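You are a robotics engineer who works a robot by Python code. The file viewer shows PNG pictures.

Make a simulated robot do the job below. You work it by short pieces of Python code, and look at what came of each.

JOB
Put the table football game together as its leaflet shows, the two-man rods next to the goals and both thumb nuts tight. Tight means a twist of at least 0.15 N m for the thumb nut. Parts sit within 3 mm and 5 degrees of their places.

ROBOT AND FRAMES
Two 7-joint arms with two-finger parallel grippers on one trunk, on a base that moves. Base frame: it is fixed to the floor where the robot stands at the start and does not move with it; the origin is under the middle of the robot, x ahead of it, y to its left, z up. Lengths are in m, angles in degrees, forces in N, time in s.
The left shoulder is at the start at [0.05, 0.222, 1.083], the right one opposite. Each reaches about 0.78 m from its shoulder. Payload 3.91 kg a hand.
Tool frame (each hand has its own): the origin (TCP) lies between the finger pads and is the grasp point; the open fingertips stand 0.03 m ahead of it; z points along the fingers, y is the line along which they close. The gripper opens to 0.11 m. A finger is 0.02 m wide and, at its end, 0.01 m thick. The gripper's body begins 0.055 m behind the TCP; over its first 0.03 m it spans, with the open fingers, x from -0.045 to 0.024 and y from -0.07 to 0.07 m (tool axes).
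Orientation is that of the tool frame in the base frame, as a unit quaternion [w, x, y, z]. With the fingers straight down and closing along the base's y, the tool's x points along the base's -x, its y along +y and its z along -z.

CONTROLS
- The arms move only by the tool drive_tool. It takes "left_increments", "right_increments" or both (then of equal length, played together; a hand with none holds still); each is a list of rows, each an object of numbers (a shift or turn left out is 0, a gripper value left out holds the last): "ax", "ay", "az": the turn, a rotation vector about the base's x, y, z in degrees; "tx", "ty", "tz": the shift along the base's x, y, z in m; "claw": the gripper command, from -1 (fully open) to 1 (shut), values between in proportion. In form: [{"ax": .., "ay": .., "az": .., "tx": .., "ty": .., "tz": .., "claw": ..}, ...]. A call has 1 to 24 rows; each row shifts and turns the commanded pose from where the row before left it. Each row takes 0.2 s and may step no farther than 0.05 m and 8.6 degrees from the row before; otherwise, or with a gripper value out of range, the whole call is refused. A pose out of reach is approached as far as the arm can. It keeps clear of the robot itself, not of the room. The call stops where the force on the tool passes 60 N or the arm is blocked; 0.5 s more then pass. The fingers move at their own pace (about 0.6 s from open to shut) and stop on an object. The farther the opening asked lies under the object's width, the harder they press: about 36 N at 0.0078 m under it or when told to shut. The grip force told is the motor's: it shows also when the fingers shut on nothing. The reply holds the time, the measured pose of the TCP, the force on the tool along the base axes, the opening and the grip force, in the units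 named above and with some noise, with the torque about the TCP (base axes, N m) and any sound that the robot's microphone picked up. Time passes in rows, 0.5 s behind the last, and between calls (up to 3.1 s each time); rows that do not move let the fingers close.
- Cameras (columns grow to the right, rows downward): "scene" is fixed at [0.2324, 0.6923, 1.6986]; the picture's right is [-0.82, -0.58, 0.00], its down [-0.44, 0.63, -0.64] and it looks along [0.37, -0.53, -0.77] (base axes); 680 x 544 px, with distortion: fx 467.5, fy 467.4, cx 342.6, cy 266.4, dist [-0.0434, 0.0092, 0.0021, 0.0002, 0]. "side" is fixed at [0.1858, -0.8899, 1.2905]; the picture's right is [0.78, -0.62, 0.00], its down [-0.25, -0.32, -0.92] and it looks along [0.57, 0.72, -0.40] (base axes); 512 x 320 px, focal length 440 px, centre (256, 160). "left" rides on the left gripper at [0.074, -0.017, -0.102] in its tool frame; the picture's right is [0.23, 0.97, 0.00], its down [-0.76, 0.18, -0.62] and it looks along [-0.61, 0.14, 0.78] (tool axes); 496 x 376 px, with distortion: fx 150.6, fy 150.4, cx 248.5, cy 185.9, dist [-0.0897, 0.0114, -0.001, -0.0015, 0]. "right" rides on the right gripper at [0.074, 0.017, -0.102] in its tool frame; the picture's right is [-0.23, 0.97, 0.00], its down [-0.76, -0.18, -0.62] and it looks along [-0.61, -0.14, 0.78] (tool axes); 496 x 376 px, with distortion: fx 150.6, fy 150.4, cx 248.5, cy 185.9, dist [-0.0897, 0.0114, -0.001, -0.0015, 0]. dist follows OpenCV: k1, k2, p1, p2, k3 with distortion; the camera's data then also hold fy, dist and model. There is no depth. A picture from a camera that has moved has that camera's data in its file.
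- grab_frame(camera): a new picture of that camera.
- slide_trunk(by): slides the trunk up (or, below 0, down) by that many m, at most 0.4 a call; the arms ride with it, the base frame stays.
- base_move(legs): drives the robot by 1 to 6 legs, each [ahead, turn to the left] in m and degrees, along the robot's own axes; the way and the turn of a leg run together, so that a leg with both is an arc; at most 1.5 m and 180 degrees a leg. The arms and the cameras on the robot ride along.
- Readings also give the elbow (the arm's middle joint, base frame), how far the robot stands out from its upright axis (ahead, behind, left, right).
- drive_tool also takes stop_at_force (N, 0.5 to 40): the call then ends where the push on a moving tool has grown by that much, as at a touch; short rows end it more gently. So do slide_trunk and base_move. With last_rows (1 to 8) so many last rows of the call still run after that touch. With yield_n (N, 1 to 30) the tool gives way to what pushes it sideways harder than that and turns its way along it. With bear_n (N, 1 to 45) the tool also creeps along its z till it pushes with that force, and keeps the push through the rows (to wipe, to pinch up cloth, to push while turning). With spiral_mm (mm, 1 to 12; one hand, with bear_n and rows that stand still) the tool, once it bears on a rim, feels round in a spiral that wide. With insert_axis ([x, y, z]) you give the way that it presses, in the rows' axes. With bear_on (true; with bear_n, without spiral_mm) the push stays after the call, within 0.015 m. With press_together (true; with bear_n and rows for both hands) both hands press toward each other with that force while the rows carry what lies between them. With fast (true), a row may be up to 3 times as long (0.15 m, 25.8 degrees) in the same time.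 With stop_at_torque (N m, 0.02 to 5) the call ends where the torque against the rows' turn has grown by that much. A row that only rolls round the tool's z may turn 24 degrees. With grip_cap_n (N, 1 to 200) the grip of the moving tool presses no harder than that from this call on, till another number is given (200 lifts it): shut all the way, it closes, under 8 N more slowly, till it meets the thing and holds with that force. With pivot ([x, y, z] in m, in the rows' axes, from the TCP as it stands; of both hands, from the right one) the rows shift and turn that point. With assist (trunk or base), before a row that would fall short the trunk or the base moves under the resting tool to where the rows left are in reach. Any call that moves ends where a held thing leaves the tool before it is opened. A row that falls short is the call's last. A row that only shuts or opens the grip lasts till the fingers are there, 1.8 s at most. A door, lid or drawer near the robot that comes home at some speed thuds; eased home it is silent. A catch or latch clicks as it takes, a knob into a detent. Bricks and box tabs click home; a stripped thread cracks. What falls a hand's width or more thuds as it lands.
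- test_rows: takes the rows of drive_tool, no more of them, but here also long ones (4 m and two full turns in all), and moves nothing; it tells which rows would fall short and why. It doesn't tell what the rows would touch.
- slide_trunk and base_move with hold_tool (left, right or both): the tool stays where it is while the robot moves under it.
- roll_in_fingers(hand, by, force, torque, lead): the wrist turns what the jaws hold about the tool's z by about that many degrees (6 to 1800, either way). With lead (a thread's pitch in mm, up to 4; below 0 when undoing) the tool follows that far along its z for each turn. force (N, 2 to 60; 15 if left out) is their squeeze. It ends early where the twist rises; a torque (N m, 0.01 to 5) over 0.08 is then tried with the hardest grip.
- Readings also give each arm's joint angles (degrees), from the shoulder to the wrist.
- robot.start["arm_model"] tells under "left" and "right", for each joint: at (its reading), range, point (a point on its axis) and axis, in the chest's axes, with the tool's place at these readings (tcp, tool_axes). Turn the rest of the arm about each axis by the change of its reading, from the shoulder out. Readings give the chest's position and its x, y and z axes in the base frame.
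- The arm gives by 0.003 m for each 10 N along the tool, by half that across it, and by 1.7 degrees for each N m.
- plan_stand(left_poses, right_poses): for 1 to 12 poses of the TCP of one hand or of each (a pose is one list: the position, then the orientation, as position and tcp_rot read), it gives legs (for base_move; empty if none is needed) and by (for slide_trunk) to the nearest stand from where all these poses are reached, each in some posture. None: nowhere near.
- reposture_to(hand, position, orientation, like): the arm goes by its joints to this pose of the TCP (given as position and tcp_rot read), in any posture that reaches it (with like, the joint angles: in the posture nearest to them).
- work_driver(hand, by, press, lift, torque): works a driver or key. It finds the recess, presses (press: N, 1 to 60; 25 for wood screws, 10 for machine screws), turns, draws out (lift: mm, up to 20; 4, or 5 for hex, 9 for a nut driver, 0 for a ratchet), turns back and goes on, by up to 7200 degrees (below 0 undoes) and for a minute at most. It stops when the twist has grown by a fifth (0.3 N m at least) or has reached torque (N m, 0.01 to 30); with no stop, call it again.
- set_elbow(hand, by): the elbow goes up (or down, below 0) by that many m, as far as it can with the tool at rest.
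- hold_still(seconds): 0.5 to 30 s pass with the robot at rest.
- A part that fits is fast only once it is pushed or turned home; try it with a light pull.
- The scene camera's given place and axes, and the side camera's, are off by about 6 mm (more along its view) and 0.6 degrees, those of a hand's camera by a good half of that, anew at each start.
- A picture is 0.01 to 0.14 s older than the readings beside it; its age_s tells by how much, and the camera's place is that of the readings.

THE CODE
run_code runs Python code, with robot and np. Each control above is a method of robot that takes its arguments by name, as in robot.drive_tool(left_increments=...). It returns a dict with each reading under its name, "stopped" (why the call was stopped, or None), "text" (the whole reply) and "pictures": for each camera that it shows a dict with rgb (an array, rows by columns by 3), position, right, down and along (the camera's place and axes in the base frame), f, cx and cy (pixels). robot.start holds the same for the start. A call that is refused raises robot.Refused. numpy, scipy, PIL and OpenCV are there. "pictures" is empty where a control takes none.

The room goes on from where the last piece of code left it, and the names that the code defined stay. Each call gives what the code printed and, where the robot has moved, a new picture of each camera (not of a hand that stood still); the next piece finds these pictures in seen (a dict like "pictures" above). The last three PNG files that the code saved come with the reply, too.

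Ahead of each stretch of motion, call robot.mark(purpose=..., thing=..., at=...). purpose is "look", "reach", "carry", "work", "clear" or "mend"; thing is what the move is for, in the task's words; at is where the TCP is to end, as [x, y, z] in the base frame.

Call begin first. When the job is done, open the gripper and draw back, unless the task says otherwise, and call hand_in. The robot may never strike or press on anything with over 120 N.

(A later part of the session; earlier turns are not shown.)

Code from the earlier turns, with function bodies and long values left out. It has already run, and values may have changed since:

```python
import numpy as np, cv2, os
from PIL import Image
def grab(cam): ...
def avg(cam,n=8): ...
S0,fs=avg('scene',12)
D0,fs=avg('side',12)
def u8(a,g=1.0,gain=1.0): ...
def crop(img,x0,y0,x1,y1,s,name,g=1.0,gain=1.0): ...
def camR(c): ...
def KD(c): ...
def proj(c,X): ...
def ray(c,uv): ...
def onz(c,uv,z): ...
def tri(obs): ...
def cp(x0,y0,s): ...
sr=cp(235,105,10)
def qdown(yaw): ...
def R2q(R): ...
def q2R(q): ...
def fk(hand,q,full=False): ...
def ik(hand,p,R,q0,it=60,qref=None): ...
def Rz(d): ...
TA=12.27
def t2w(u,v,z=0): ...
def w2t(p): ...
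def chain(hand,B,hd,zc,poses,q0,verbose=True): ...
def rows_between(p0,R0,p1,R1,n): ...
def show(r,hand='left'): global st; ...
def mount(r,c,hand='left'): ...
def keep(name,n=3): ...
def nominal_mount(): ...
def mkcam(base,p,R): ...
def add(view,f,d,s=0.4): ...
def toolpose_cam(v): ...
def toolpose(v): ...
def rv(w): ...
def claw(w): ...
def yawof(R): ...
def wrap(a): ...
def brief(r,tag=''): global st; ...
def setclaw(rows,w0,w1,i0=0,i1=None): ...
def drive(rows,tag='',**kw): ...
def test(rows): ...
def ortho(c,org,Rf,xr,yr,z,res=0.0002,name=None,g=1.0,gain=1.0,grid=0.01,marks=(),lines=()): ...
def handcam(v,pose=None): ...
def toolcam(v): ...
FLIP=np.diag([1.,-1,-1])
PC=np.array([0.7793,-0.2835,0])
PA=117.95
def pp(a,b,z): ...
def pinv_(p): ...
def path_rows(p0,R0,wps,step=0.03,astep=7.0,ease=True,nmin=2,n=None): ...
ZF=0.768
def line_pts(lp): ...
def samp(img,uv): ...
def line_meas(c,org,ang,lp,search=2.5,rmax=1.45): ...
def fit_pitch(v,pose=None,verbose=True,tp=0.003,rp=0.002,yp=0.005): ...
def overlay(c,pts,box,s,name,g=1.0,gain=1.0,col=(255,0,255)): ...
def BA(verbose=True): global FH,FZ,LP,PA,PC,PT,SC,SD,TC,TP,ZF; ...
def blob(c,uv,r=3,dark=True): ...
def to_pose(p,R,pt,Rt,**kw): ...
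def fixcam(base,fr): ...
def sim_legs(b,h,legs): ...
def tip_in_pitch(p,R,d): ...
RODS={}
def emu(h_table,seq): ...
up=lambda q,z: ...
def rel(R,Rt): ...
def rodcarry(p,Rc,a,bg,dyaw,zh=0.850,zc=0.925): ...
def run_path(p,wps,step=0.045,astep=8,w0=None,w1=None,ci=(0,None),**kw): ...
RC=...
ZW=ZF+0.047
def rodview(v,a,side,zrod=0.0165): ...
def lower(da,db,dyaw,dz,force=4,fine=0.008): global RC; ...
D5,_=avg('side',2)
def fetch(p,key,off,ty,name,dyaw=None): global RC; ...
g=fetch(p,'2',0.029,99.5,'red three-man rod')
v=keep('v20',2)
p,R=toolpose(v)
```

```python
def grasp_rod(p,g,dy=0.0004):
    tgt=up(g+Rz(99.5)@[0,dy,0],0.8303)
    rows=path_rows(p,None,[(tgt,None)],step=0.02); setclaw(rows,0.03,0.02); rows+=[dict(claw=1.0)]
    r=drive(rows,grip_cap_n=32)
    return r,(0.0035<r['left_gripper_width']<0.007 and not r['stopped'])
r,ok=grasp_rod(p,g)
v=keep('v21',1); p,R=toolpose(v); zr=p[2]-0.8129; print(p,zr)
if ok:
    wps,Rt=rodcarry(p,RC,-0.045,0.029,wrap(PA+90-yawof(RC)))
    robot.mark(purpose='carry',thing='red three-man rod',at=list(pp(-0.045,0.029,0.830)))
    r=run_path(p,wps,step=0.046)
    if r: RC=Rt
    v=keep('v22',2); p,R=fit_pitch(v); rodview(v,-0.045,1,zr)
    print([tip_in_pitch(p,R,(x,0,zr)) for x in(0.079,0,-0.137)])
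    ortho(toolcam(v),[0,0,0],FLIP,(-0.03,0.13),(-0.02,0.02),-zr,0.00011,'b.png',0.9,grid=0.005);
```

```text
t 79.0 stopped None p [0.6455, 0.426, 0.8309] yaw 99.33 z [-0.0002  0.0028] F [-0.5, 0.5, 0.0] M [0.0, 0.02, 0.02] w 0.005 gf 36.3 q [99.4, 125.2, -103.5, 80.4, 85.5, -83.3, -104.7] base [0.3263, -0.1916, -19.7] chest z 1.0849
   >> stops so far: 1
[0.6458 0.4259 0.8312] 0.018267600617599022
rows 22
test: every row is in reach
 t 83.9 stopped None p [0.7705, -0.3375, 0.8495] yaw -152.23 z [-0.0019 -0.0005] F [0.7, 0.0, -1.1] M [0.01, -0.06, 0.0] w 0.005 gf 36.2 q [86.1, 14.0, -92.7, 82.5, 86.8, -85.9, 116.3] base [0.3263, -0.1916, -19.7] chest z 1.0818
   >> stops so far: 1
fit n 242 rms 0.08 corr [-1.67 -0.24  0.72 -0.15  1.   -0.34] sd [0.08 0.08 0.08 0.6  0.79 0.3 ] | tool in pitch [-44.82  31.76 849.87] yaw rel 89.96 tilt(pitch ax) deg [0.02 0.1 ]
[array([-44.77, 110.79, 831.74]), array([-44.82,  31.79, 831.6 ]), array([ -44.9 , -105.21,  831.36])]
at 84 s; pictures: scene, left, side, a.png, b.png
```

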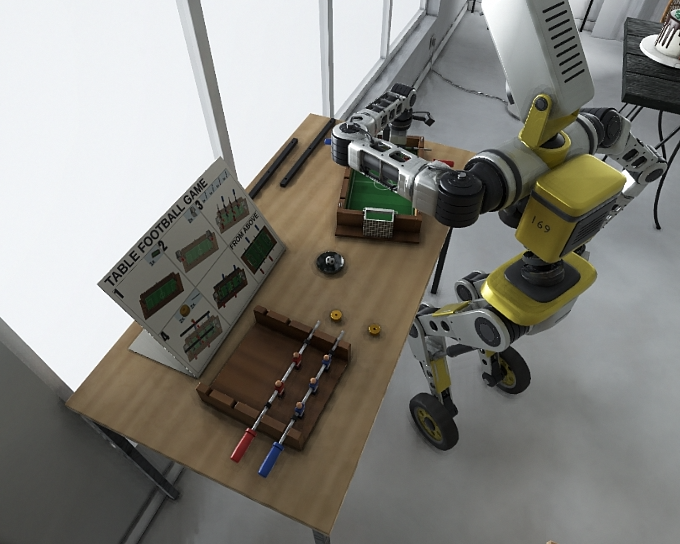

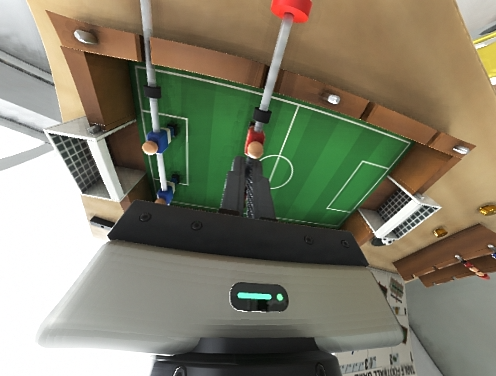

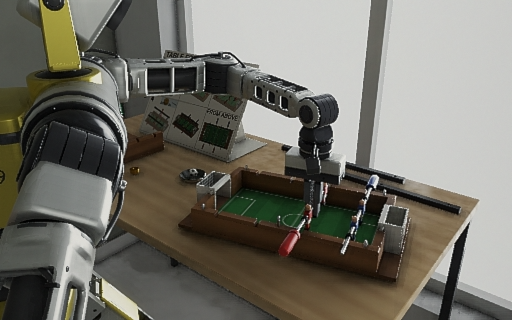

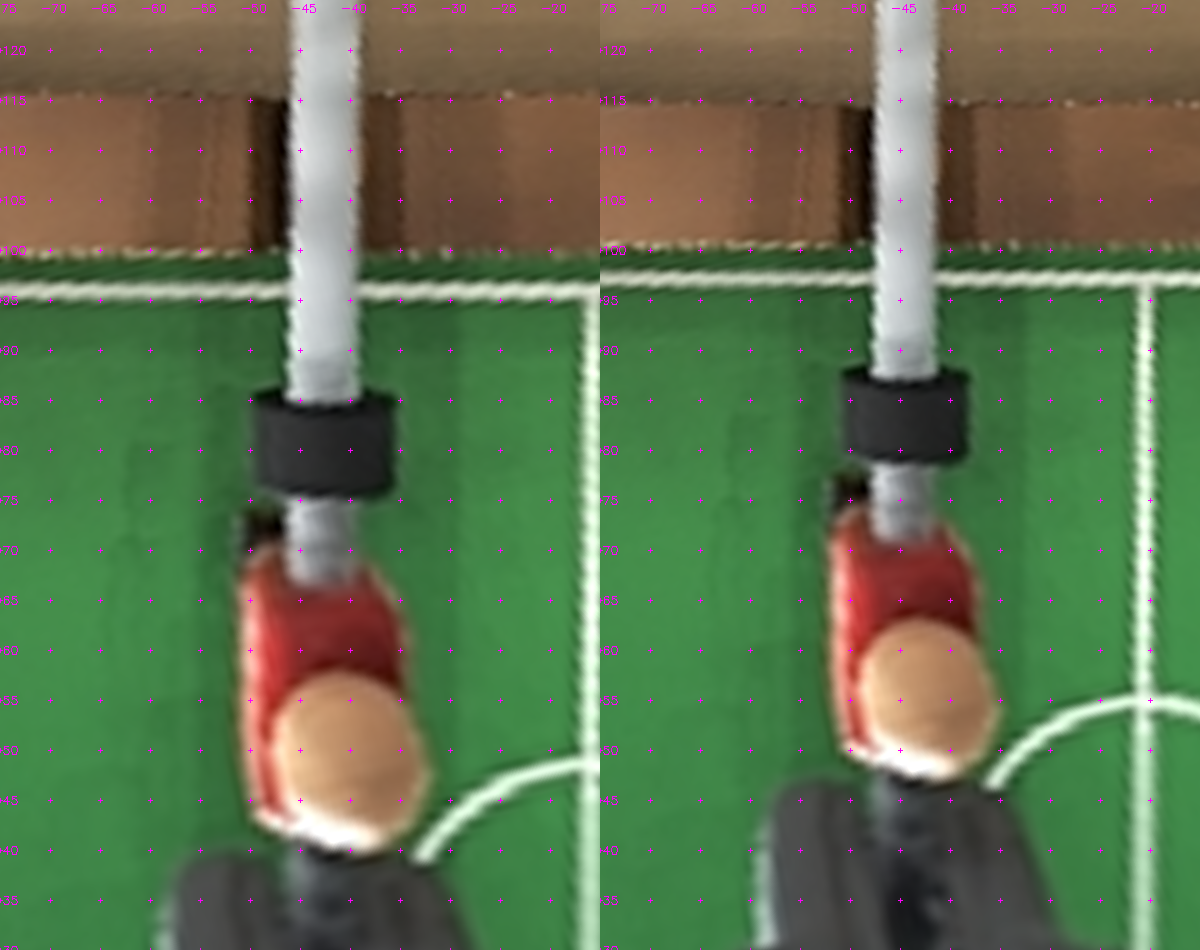

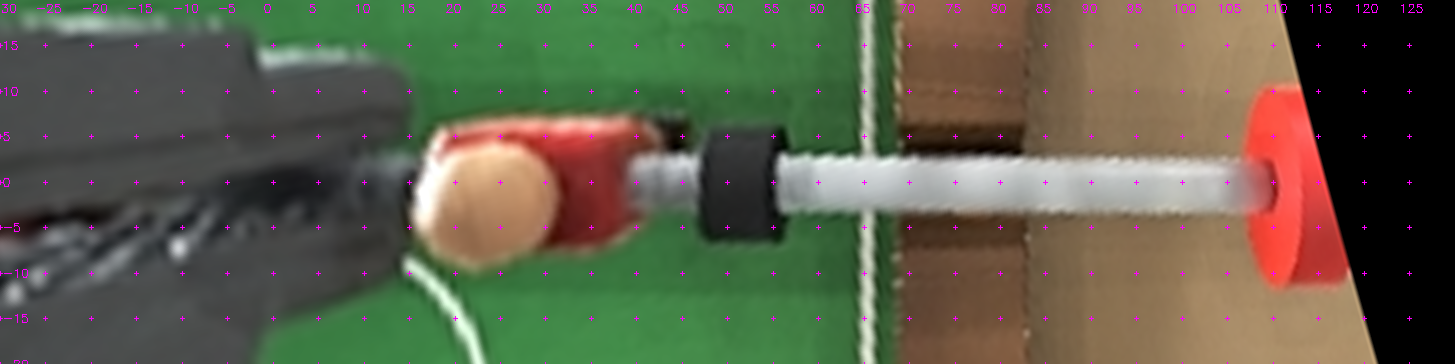

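```python
r=lower(-0.0003,-0.003,0.0,0.020)
v=keep('v23',2); p,R=fit_pitch(v); rodview(v,-0.045,1,zr); print('rod z',p[2]-zr)
if r['stopped'] and abs(p[2]-zr-0.813)<0.0025:
    g=fetch(p,'4',0.029,99.5,'blue three-man rod')
    v=keep('v24',2); p,R=toolpose(v); print(p,yawof(R),R[:,2])
    ortho(handcam(v),[g[0],g[1],0],Rz(99.5),(-0.11,0.14),(-0.04,0.04),0.8129,0.00017,'b.png',0.9,grid=0.01);
```

```text
t 86.1 stopped stopped in row 9 (left hand): the force on the tool changed by as much as was asked; the commanded pose now lies on the row's line, as far along as the tool got p [0.7751, -0.3339, 0.8306] yaw -152.23 z [-0.0024  0.0015] F [-1.8, 0.0, -0.5] M [0.03, 0.01, -0.02] w 0.005 gf 35.8 q [85.7, 13.9, -95.3, 81.4, 86.9, -83.2, 115.4] base [0.3263, -0.1916, -19.7] chest z 1.0805
   >> stops so far: 1
   >> stopped in row 9 (left hand): the force on the tool changed by as much as was asked; the commanded pose now lies on the row's line, as far along as the tool got
fit n 201 rms 0.07 corr [-2.33 -1.12  0.67 -1.21 -0.18 -0.54] sd [0.07 0.07 0.07 0.64 0.98 0.28] | tool in pitch [-45.28  27.82 830.94] yaw rel 89.98 tilt(pitch ax) deg [0.02 0.09]
rod z 0.8126765276046185
 t 86.7 stopped None p [0.7756, -0.3359, 0.8309] yaw -152.23 z [-0.0024  0.0015] F [-0.2, -0.2, -0.1] M [0.0, 0.0, 0.0] w 0.0239 gf 0.0 q [85.7, 13.8, -95.3, 81.2, 86.9, -83.2, 115.3] base [0.3263, -0.1916, -19.7] chest z 1.0806
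   >> stops so far: 1
rows 21
test: every row is in reach
 t 91.4 stopped None p [0.5294, 0.407, 0.8721] yaw 99.66 z [-0.0026 -0.0031] F [-0.1, 0.3, 0.2] M [-0.02, -0.02, -0.02] w 0.0299 gf 0.1 q [90.5, 146.5, -92.3, 97.5, 89.3, -88.2, -109.4] base [0.3263, -0.1916, -19.7] chest z 1.0755
   >> stops so far: 1
[0.5299 0.4073 0.8721] 99.65369584753064 [-0.0026 -0.0023 -1.    ]
at 91 s; pictures: scene, left, side, a.png, b.png
```

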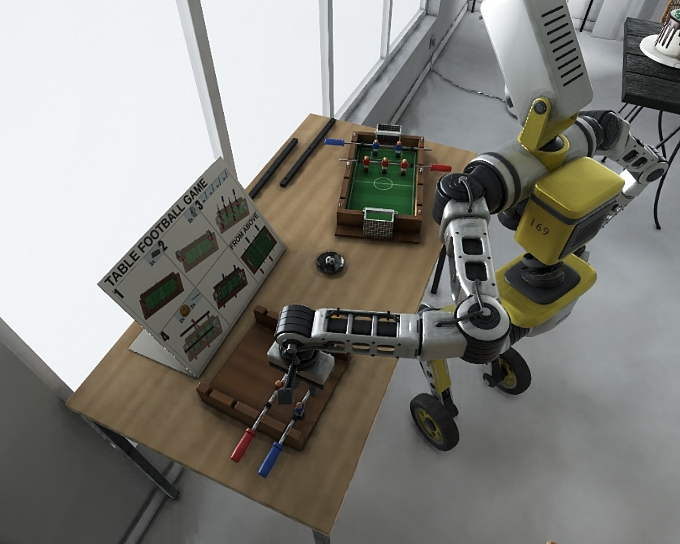

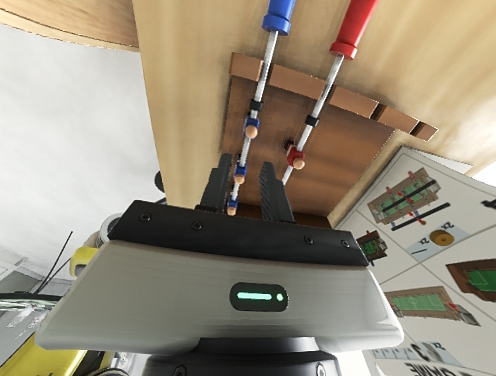

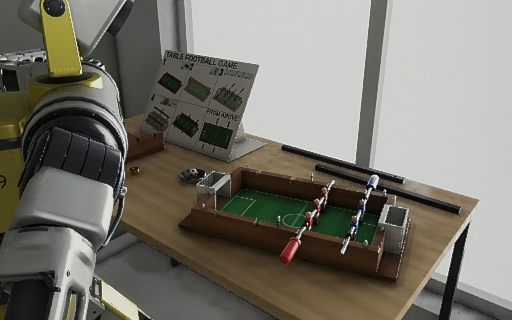

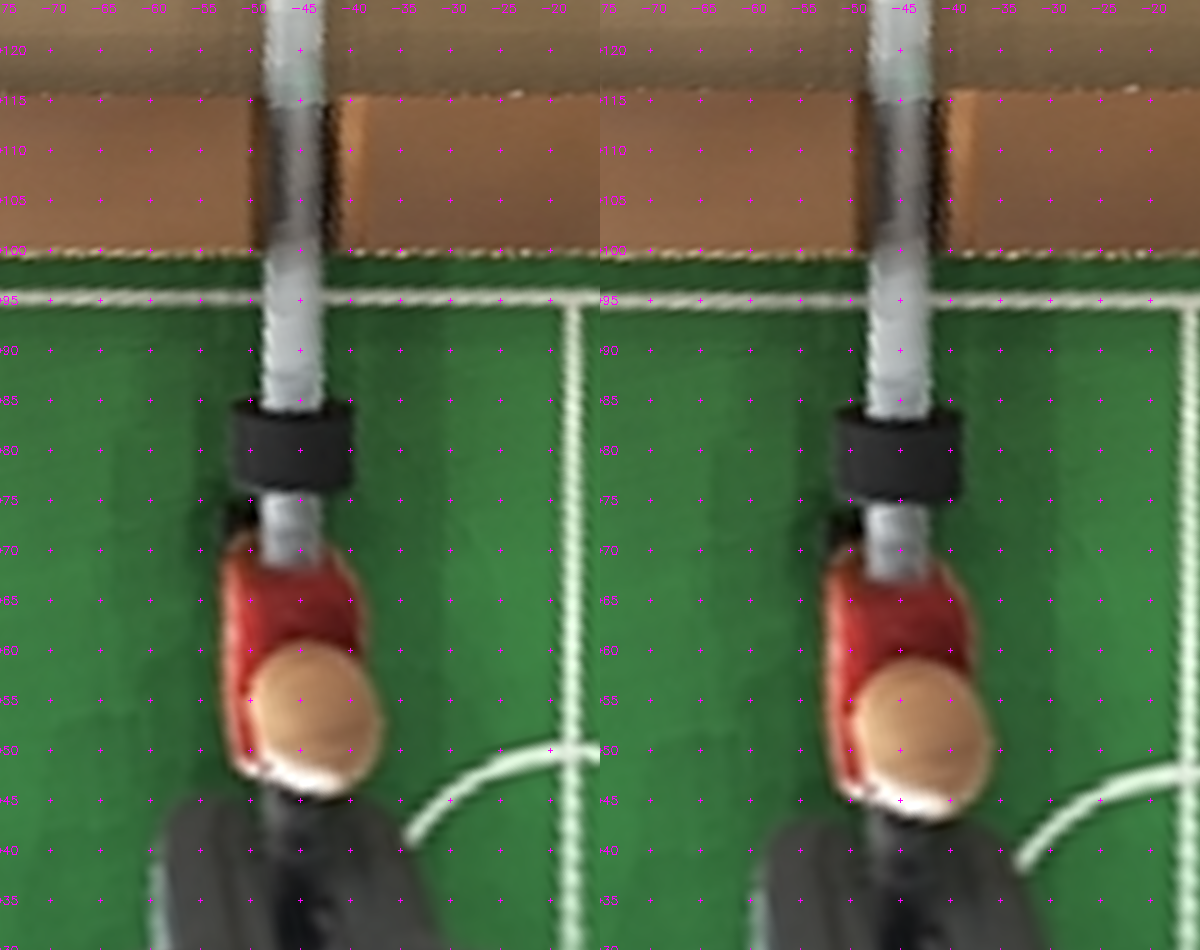

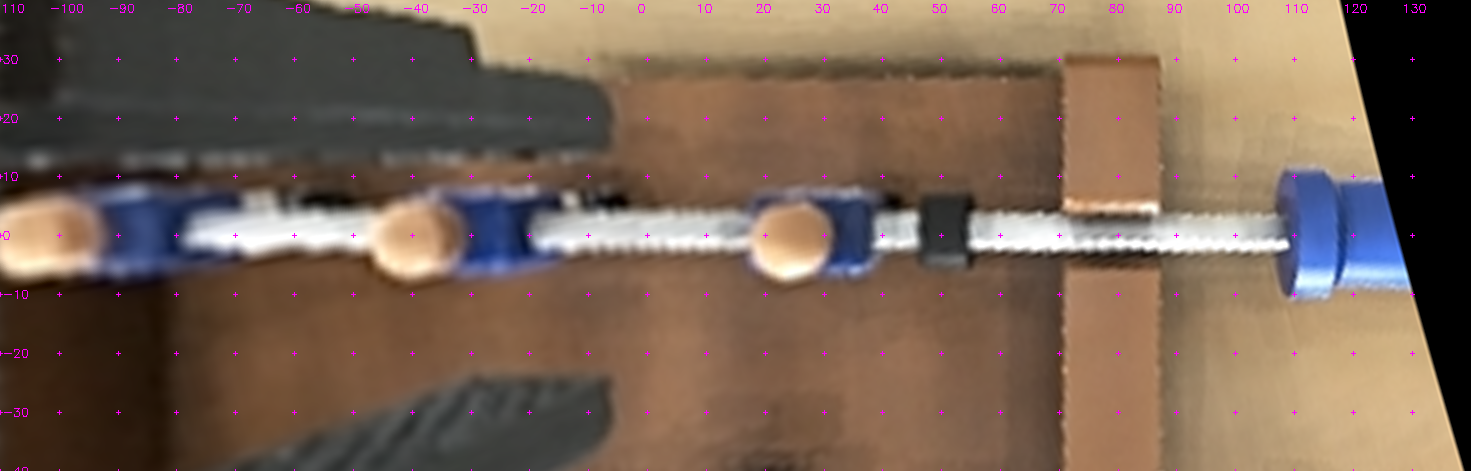

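```python
tgt=up(g+Rz(99.5)@[0,0.0008,0],0.8303)
if test(path_rows(p,None,[(tgt,None)],step=0.02)):
    r,ok=grasp_rod(p,g,0.0008)
    v=keep('v25',1); p,R=toolpose(v); zr=p[2]-0.8129; print(p,zr)
    if ok:
        wps,Rt=rodcarry(p,RC,0.045,-0.029,wrap(PA-90-yawof(RC)))
        robot.mark(purpose='carry',thing='blue three-man rod',at=list(pp(0.045,-0.029,0.830)))
        r=run_path(p,wps,step=0.044)
        if r:
            RC=Rt
            v=keep('v26',2); p,R=fit_pitch(v); rodview(v,0.045,-1,zr)
            print([tip_in_pitch(p,R,(x,0,zr)) for x in(0.079,0,-0.137)])
            ortho(toolcam(v),[0,0,0],FLIP,(-0.03,0.13),(-0.02,0.02),-zr,0.00011,'b.png',0.9,grid=0.005);
```

```text
test: every row is in reach
 t 93.0 stopped None p [0.5269, 0.4067, 0.831] yaw 99.66 z [0.0013 0.0015] F [-0.8, -0.3, 0.1] M [0.04, -0.01, -0.01] w 0.005 gf 36.0 q [94.2, 146.6, -100.9, 96.7, 85.4, -81.8, -109.8] base [0.3263, -0.1916, -19.7] chest z 1.0826
   >> stops so far: 1
[0.5278 0.4062 0.8302] 0.01732221090410535
rows 20
test: left hand would fall short: row 4, 5 (row 4: joint 2, 5 at its end (1 is at the shoulder); short by 0.018 m and 0.0 degrees; another posture of the arm reaches the last pose; with assist the robot looks for a place from which the rows are in reach)
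at 93 s; pictures: scene, left, side
```

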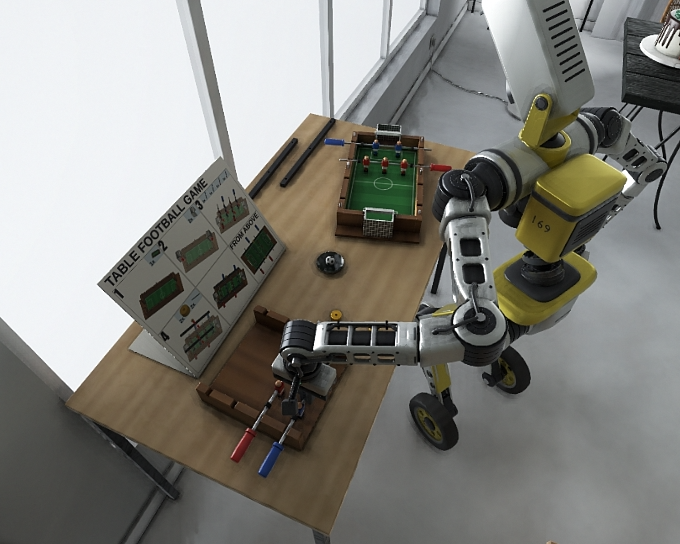

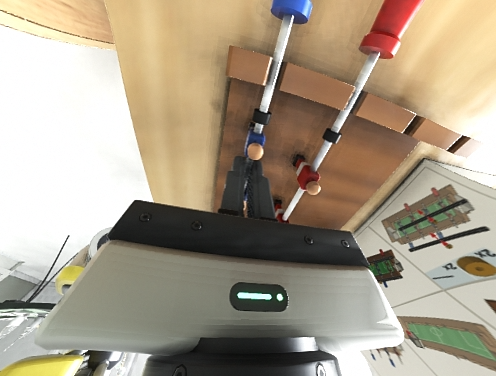

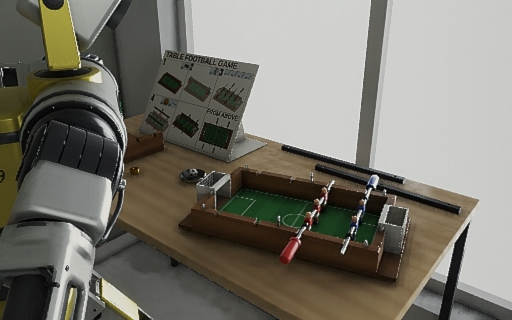

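```python
wps,Rt=rodcarry(p,RC,0.045,-0.029,wrap(PA-90-yawof(RC)))
pt=w2t(p)
wps=[(p+[0.001,0,0.025],(0,0,0)),(t2w(pt[0]+0.022,pt[1]-0.003,0.905),(0,0,0)),(t2w(0.68,0.19,0.925),np.array(wps[2][1])*0.15)]+wps[2:]
r=run_path(p,wps,step=0.044)
if r:
    RC=Rt
    v=keep('v26',2); p,R=fit_pitch(v); rodview(v,0.045,-1,zr)
    print([tip_in_pitch(p,R,(x,0,zr)) for x in(0.079,0,-0.137)])
    ortho(toolcam(v),[0,0,0],FLIP,(-0.03,0.13),(-0.02,0.02),-zr,0.00011,'b.png',0.9,grid=0.005);
```

```text
rows 21
test: every row is in reach
 t 97.7 stopped None p [0.7799, -0.2278, 0.85] yaw 28.02 z [-0.0029 -0.0049] F [-0.1, -0.2, -1.2] M [-0.02, -0.01, -0.05] w 0.005 gf 36.2 q [80.1, 35.1, -85.6, 101.3, 82.0, -90.0, -66.3] base [0.3263, -0.1916, -19.7] chest z 1.083
   >> stops so far: 1
fit n 237 rms 0.09 corr [ 0.55  0.11  0.32 -1.72  0.29 -0.7 ] sd [0.08 0.09 0.08 0.7  0.76 0.3 ] | tool in pitch [ 47.44 -30.3  850.32] yaw rel -89.81 tilt(pitch ax) deg [-0.26  0.33]
[array([  47.62, -109.2 ,  832.55]), array([ 47.36, -30.2 , 833.  ]), array([ 46.92, 106.79, 833.78])]
at 98 s; pictures: scene, left, side, a.png, b.png
```

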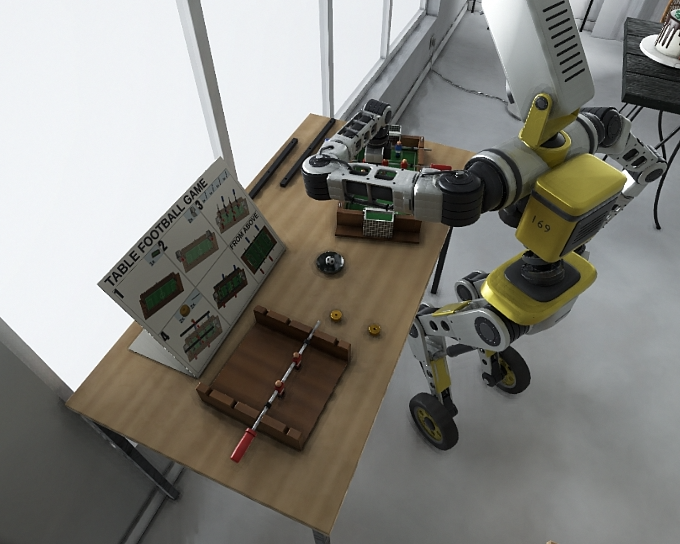

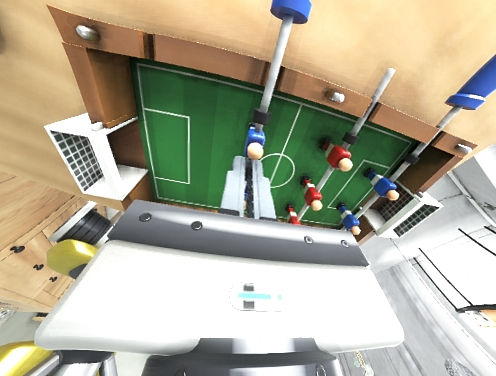

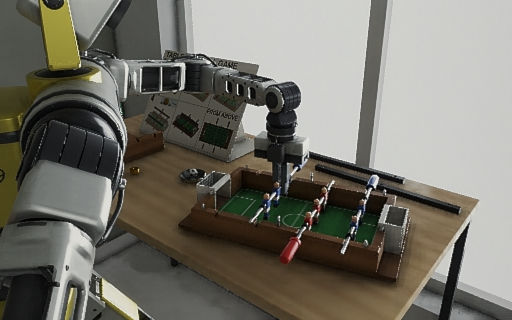

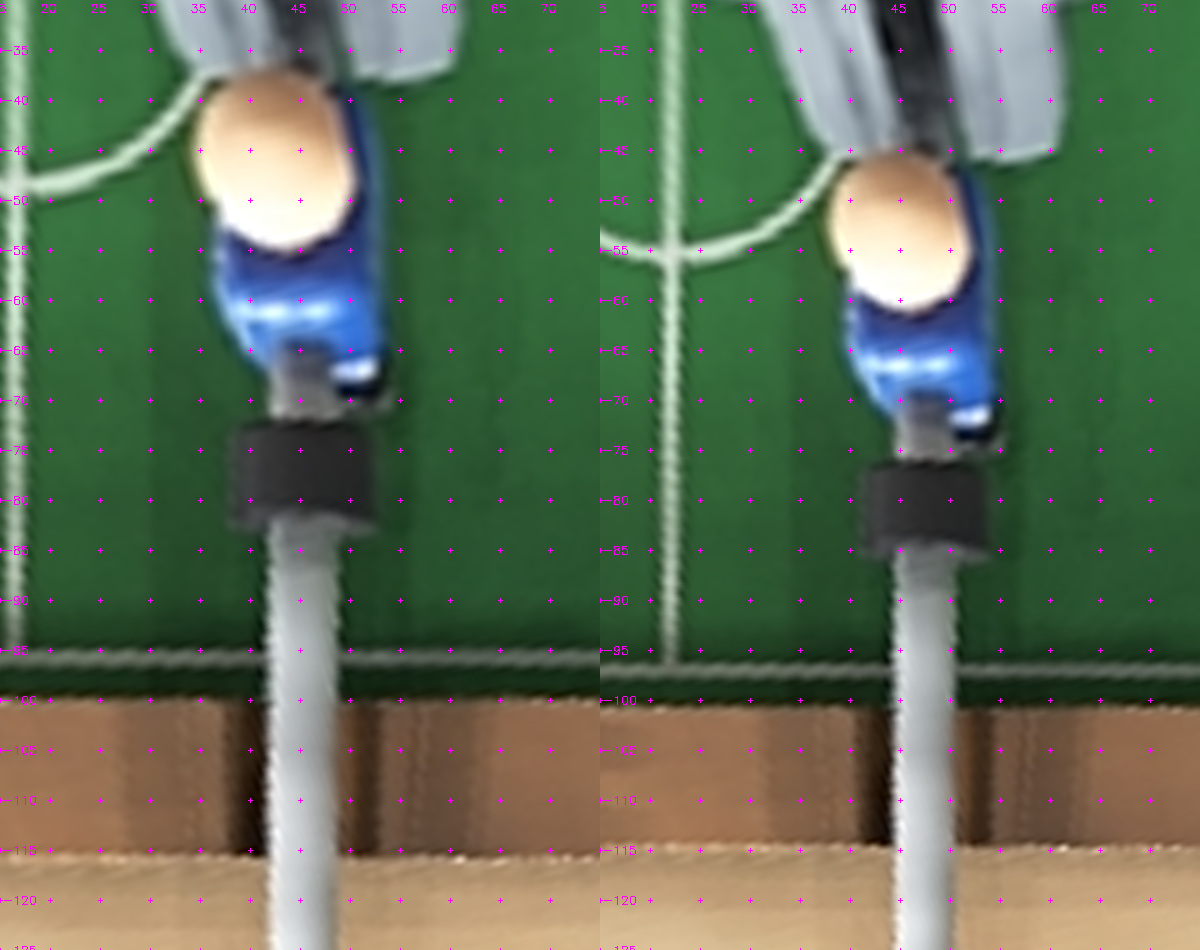

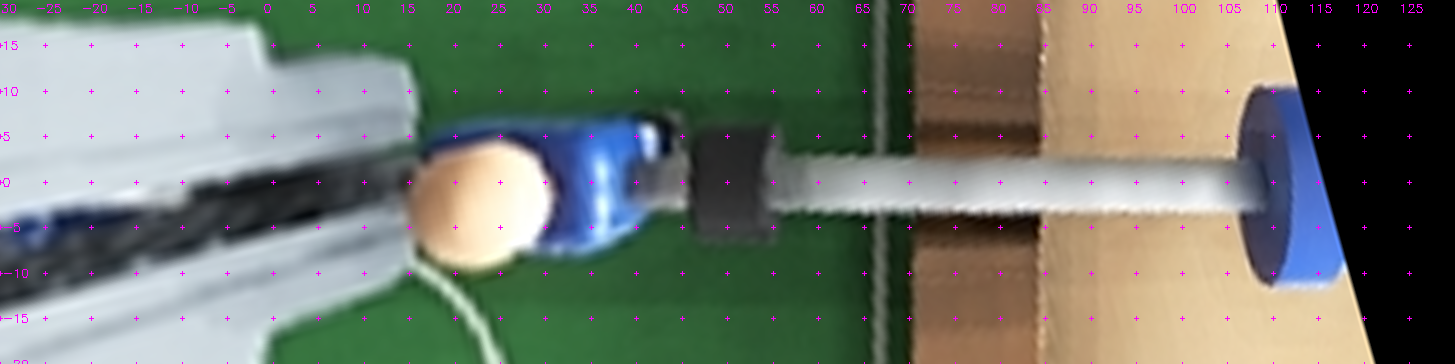

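```python
r=lower(-0.0023,0.0003,-0.05,0.021)
v=keep('v27',2); p,R=fit_pitch(v); rodview(v,0.045,-1,zr); print('rod z',p[2]-zr)
if r['stopped'] and abs(p[2]-zr-0.813)<0.0025:
    g=fetch(p,'3',0.006,99.5,'red two-man rod')
    v=keep('v28',2); p,R=toolpose(v); print(p,yawof(R),R[:,2])
    ortho(handcam(v),[g[0],g[1],0],Rz(99.5),(-0.11,0.14),(-0.04,0.04),0.8129,0.00017,'b.png',0.9,grid=0.01);
```

```text
t 99.9 stopped stopped in row 8 (left hand): the force on the tool changed by as much as was asked; the commanded pose now lies on the row's line, as far along as the tool got p [0.7822, -0.2283, 0.8295] yaw 27.88 z [ 0.0024 -0.0015] F [-0.3, 1.3, -0.9] M [-0.02, 0.1, -0.02] w 0.005 gf 35.9 q [78.2, 34.2, -86.7, 99.9, 79.6, -88.3, -66.8] base [0.3263, -0.1916, -19.7] chest z 1.083
   >> stops so far: 1
   >> stopped in row 8 (left hand): the force on the tool changed by as much as was asked; the commanded pose now lies on the row's line, as far along as the tool got
fit n 196 rms 0.09 corr [ 1.   -0.4   1.08 -1.18 -0.52 -0.12] sd [0.07 0.08 0.07 0.77 0.96 0.29] | tool in pitch [ 44.5  -30.85 830.11] yaw rel -89.92 tilt(pitch ax) deg [-0.19 -0.11]
rod z 0.8127867172821406
 t 100.4 stopped None p [0.7827, -0.2298, 0.8305] yaw 27.88 z [ 0.0024 -0.0015] F [-0.3, -0.5, -0.6] M [0.0, 0.0, -0.02] w 0.0238 gf 0.0 q [78.2, 34.1, -86.7, 99.6, 79.6, -88.2, -66.9] base [0.3263, -0.1916, -19.7] chest z 1.083
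   >> stops so far: 1
rows 18
test: every row is in reach
 t 104.4 stopped None p [0.5897, 0.3941, 0.8723] yaw 99.33 z [-0.0013 -0.0015] F [-0.3, -0.6, -0.3] M [-0.02, -0.02, -0.02] w 0.0298 gf 0.1 q [84.4, 137.4, -94.0, 96.6, 93.3, -81.9, -102.1] base [0.3263, -0.1916, -19.7] chest z 1.0822
   >> stops so far: 1
[0.5899 0.3941 0.8717] 99.30442056563555 [-0.0016 -0.0015 -1.    ]
at 104 s; pictures: scene, left, side, a.png, b.png
```

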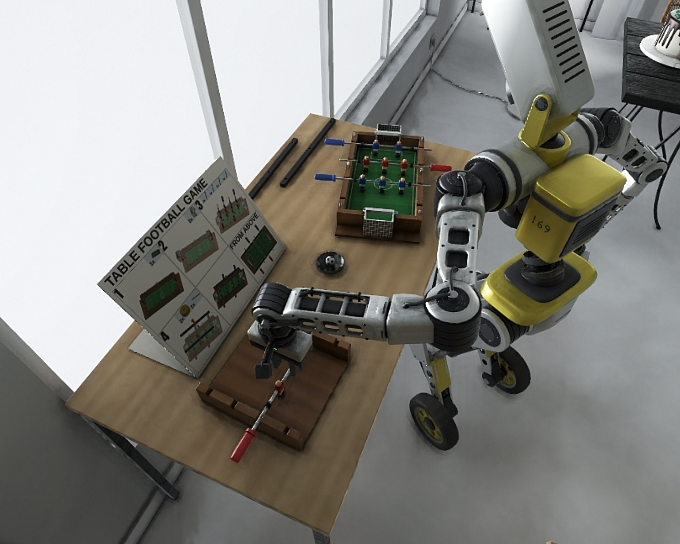

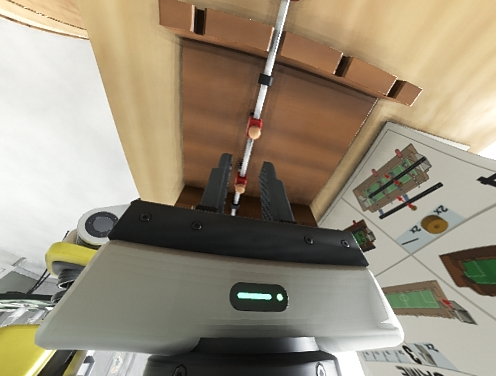

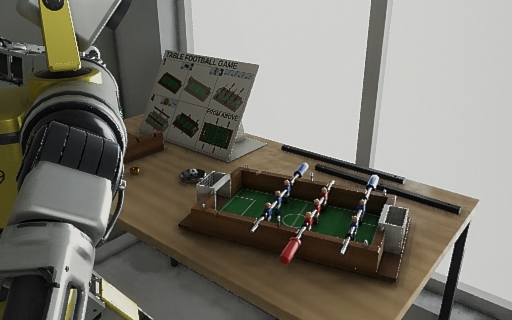

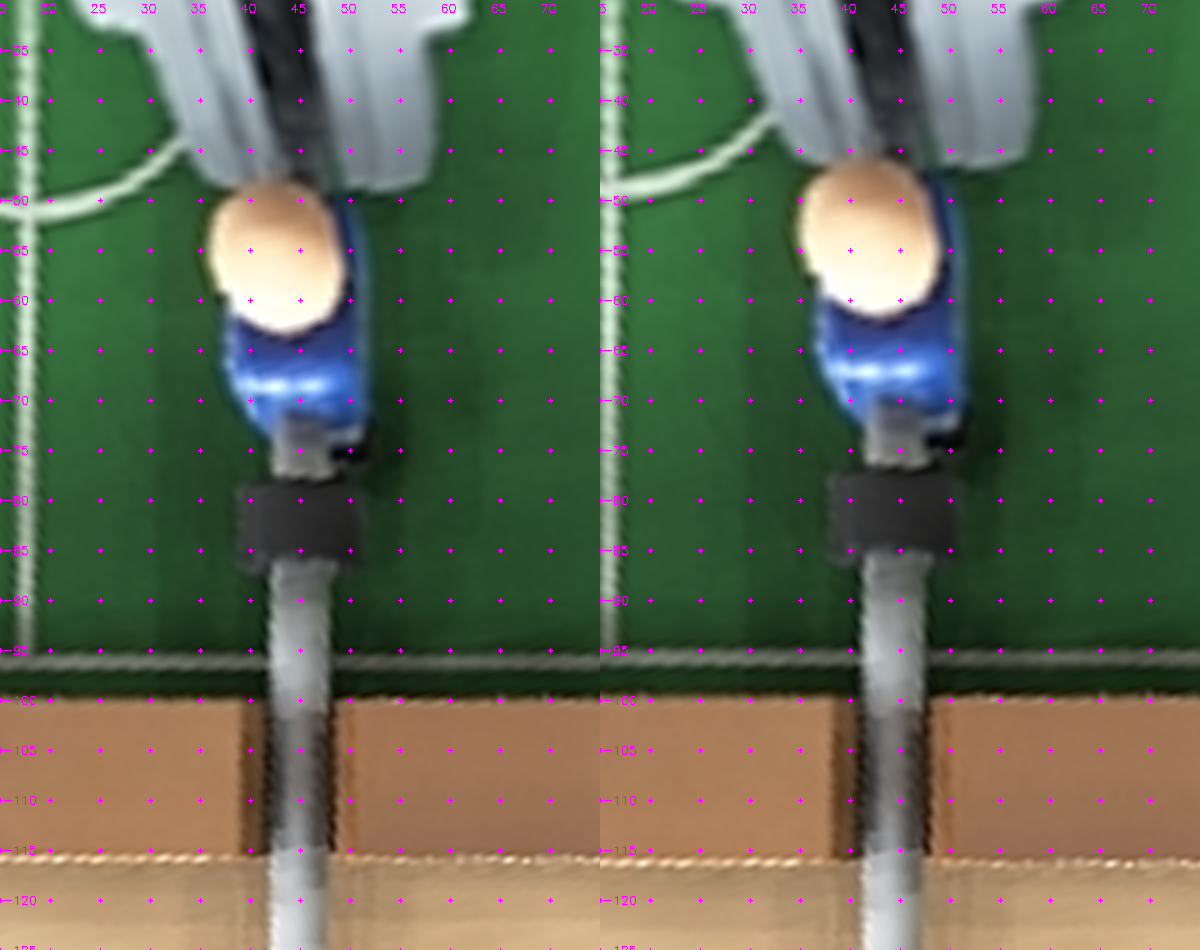

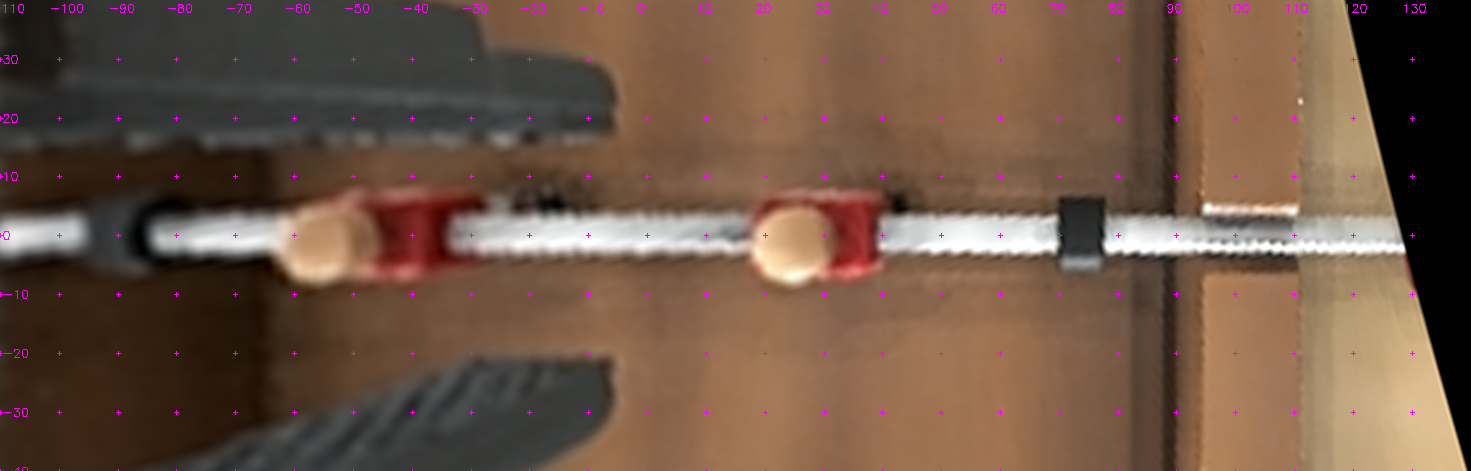

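```python
r,ok=grasp_rod(p,g,0.0003)
v=keep('v29',1); p,R=toolpose(v); zr=p[2]-0.8129; print(p,zr)
if ok:
    wps,Rt=rodcarry(p,RC,0.135,0.006,wrap(PA+90-yawof(RC)))
    pt=w2t(p); wps[1]=(t2w(pt[0]+0.025,pt[1]-0.04,0.915),wps[1][1])
    robot.mark(purpose='carry',thing='red two-man rod',at=list(pp(0.135,0.006,0.830)))
    r=run_path(p,wps,step=0.042)
    if r:
        RC=Rt
        v=keep('v30',2); p,R=fit_pitch(v); rodview(v,0.135,1,zr)
        print([tip_in_pitch(p,R,(x,0,zr)) for x in(0.102,0,-0.114)])
        ortho(toolcam(v),[0,0,0],FLIP,(-0.03,0.13),(-0.02,0.02),-zr,0.00011,'b.png',0.9,grid=0.005);
```

```text
t 106.5 stopped None p [0.5903, 0.3938, 0.8297] yaw 99.82 z [0. 0.] F [-0.2, 0.8, 0.0] M [0.01, 0.0, 0.0] w 0.0051 gf 35.6 q [86.6, 135.8, -101.7, 95.5, 91.1, -76.0, -101.1] base [0.3263, -0.1916, -19.7] chest z 1.0822
   >> stops so far: 1
[0.591  0.3931 0.8295] 0.016563669120858826
rows 21
test: every row is in reach
 t 111.1 stopped None p [0.7073, -0.1665, 0.8509] yaw -152.34 z [-0.0005  0.0019] F [0.2, -1.3, -1.2] M [0.06, -0.05, 0.0] w 0.0048 gf 36.0 q [72.5, 47.2, -79.4, 124.5, 78.9, -94.7, 123.2] base [0.3263, -0.1916, -19.7] chest z 1.0827
   >> stops so far: 1
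fit n 142 rms 0.14 corr [-1.44 -0.92  0.17 -0.56 -1.78 -0.3 ] sd [0.09 0.14 0.14 1.22 0.98 0.62] | tool in pitch [135.51   8.24 851.25] yaw rel 89.90 tilt(pitch ax) deg [-0.08 -0.13]
[array([135.67, 110.2 , 834.46]), array([135.49,   8.2 , 834.69]), array([ 135.29, -105.8 ,  834.95])]
at 111 s; pictures: scene, left, side, a.png, b.png
```

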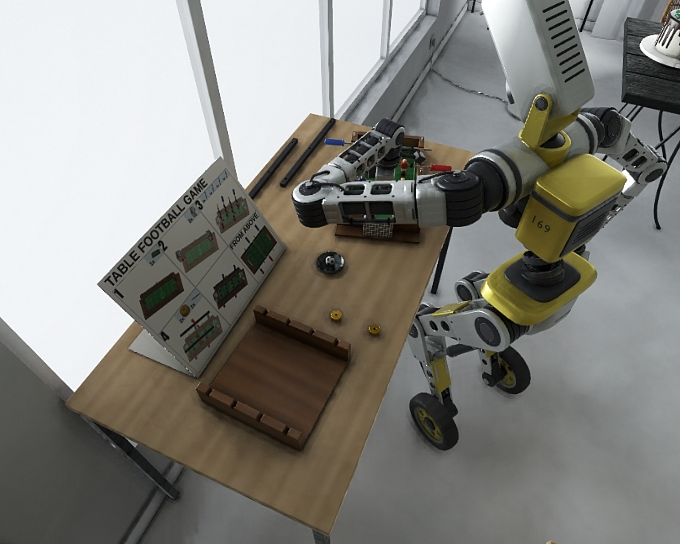

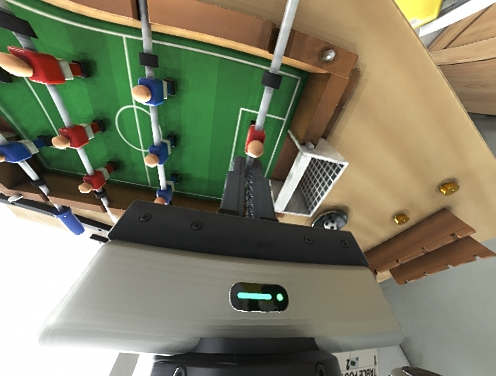

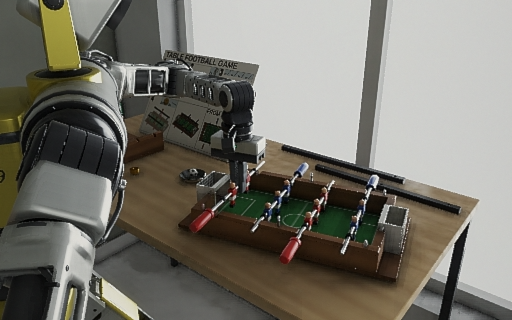

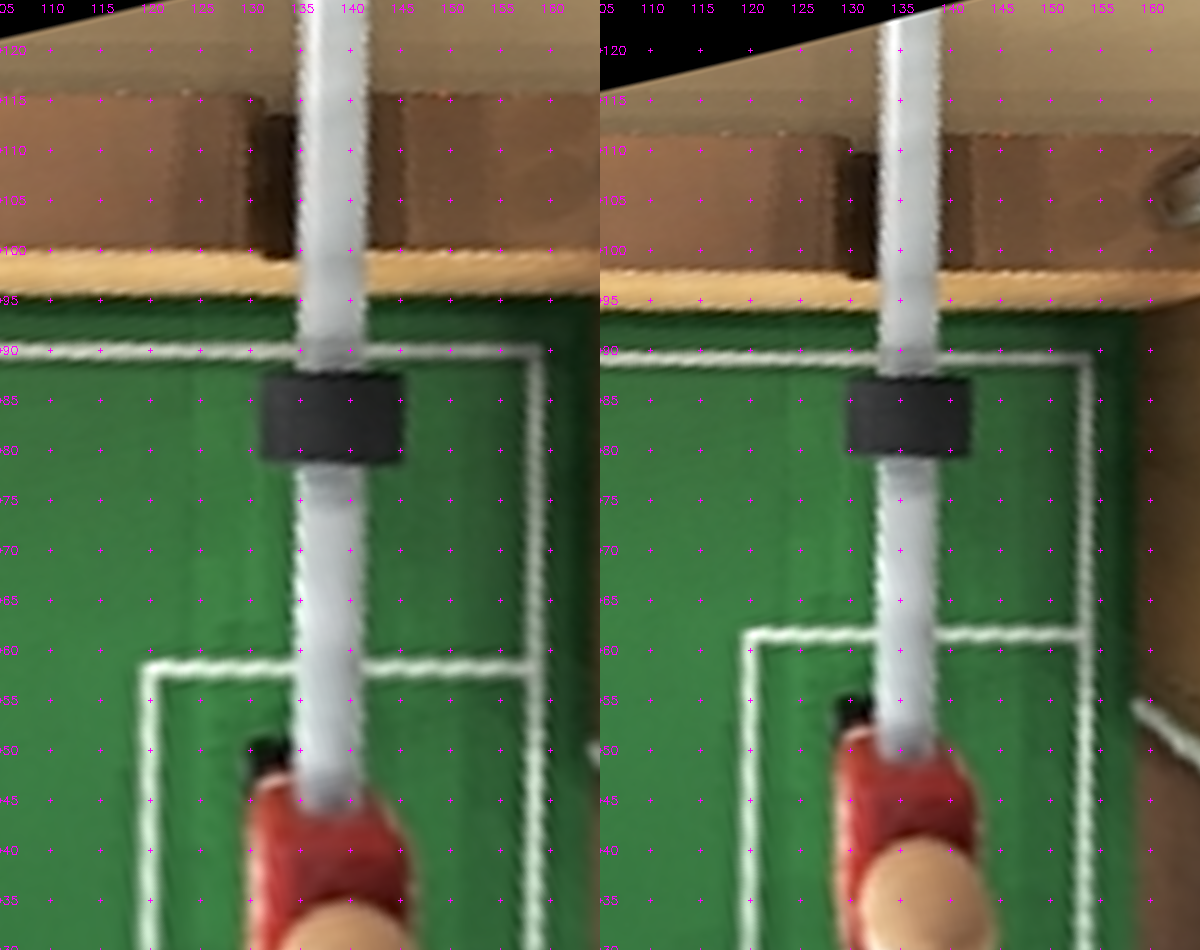

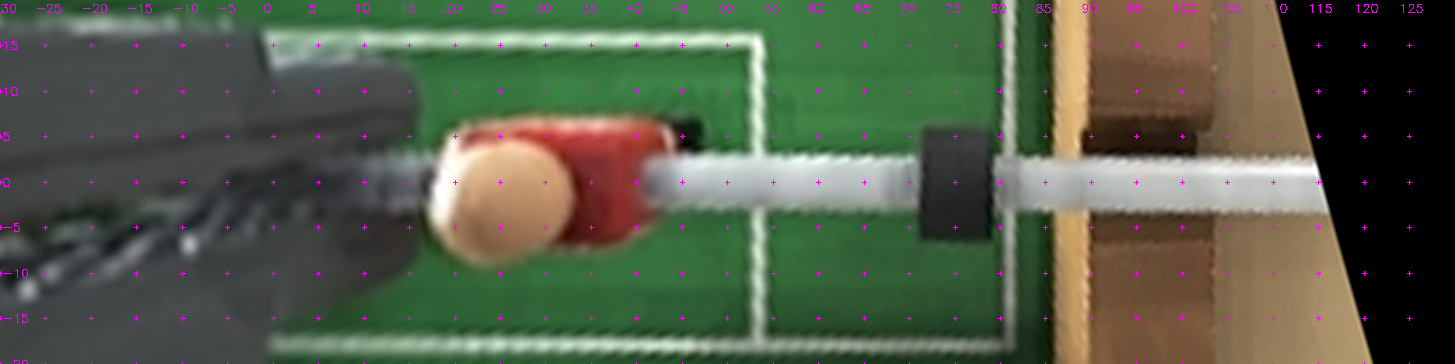

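```python
r=lower(-0.0006,-0.003,0.05,0.022)
v=keep('v31',2); p,R=fit_pitch(v); rodview(v,0.135,1,zr); print('rod z',p[2]-zr)
ortho(fixcam(SC,S0),[0,0,0],Rz(TA),(0.93,1.09),(-0.74,-0.12),0.7725,0.0005,'b.png',0.7,1.2,grid=0.02);
ortho(fixcam(SD,D0),[0,0,0],Rz(TA),(0.93,1.09),(-0.74,-0.12),0.7725,0.0005,'c.png',0.6,1.5,grid=0.02);
for k in ('rail1L','rail1mid','rail1R','rail2R'): print(k,PT[k],w2t(PT[k]))
r2m=onz(SC,sr(336,668),0.7727); print(r2m,w2t(r2m))
```

```text
t 113.4 stopped stopped in row 9 (left hand): the force on the tool changed by as much as was asked; the commanded pose now lies on the row's line, as far along as the tool got p [0.7112, -0.164, 0.8295] yaw -152.23 z [-0.0005  0.0019] F [-0.3, -0.1, 0.9] M [0.03, -0.06, 0.06] w 0.0048 gf 34.8 q [70.1, 47.4, -80.8, 122.9, 75.7, -92.5, 121.6] base [0.3263, -0.1916, -19.7] chest z 1.0827
   >> stops so far: 1
   >> stopped in row 9 (left hand): the force on the tool changed by as much as was asked; the commanded pose now lies on the row's line, as far along as the tool got
fit n 129 rms 0.13 corr [-1.79 -0.85 -0.08  0.48 -1.2  -0.54] sd [0.08 0.11 0.13 1.12 0.98 0.6 ] | tool in pitch [134.33   3.86 830.03] yaw rel 89.91 tilt(pitch ax) deg [ 0.  -0.1]
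rod z 0.8134624482105394
rail1L [ 1.0302 -0.1256  0.7727] [ 0.9799 -0.3417  0.7727]
rail1mid [ 1.0683 -0.2939  0.7727] [ 0.9814 -0.5142  0.7727]
rail1R [ 1.1064 -0.4614  0.7727] [ 0.9831 -0.686   0.7727]
rail2R [ 1.1373 -0.2871  0.7727] [ 1.0503 -0.5222  0.7727]
[ 1.0984 -0.1221  0.7727] [ 1.0473 -0.3528  0.7727]
at 113 s; pictures: scene, left, side, a.png, b.png, c.png
```

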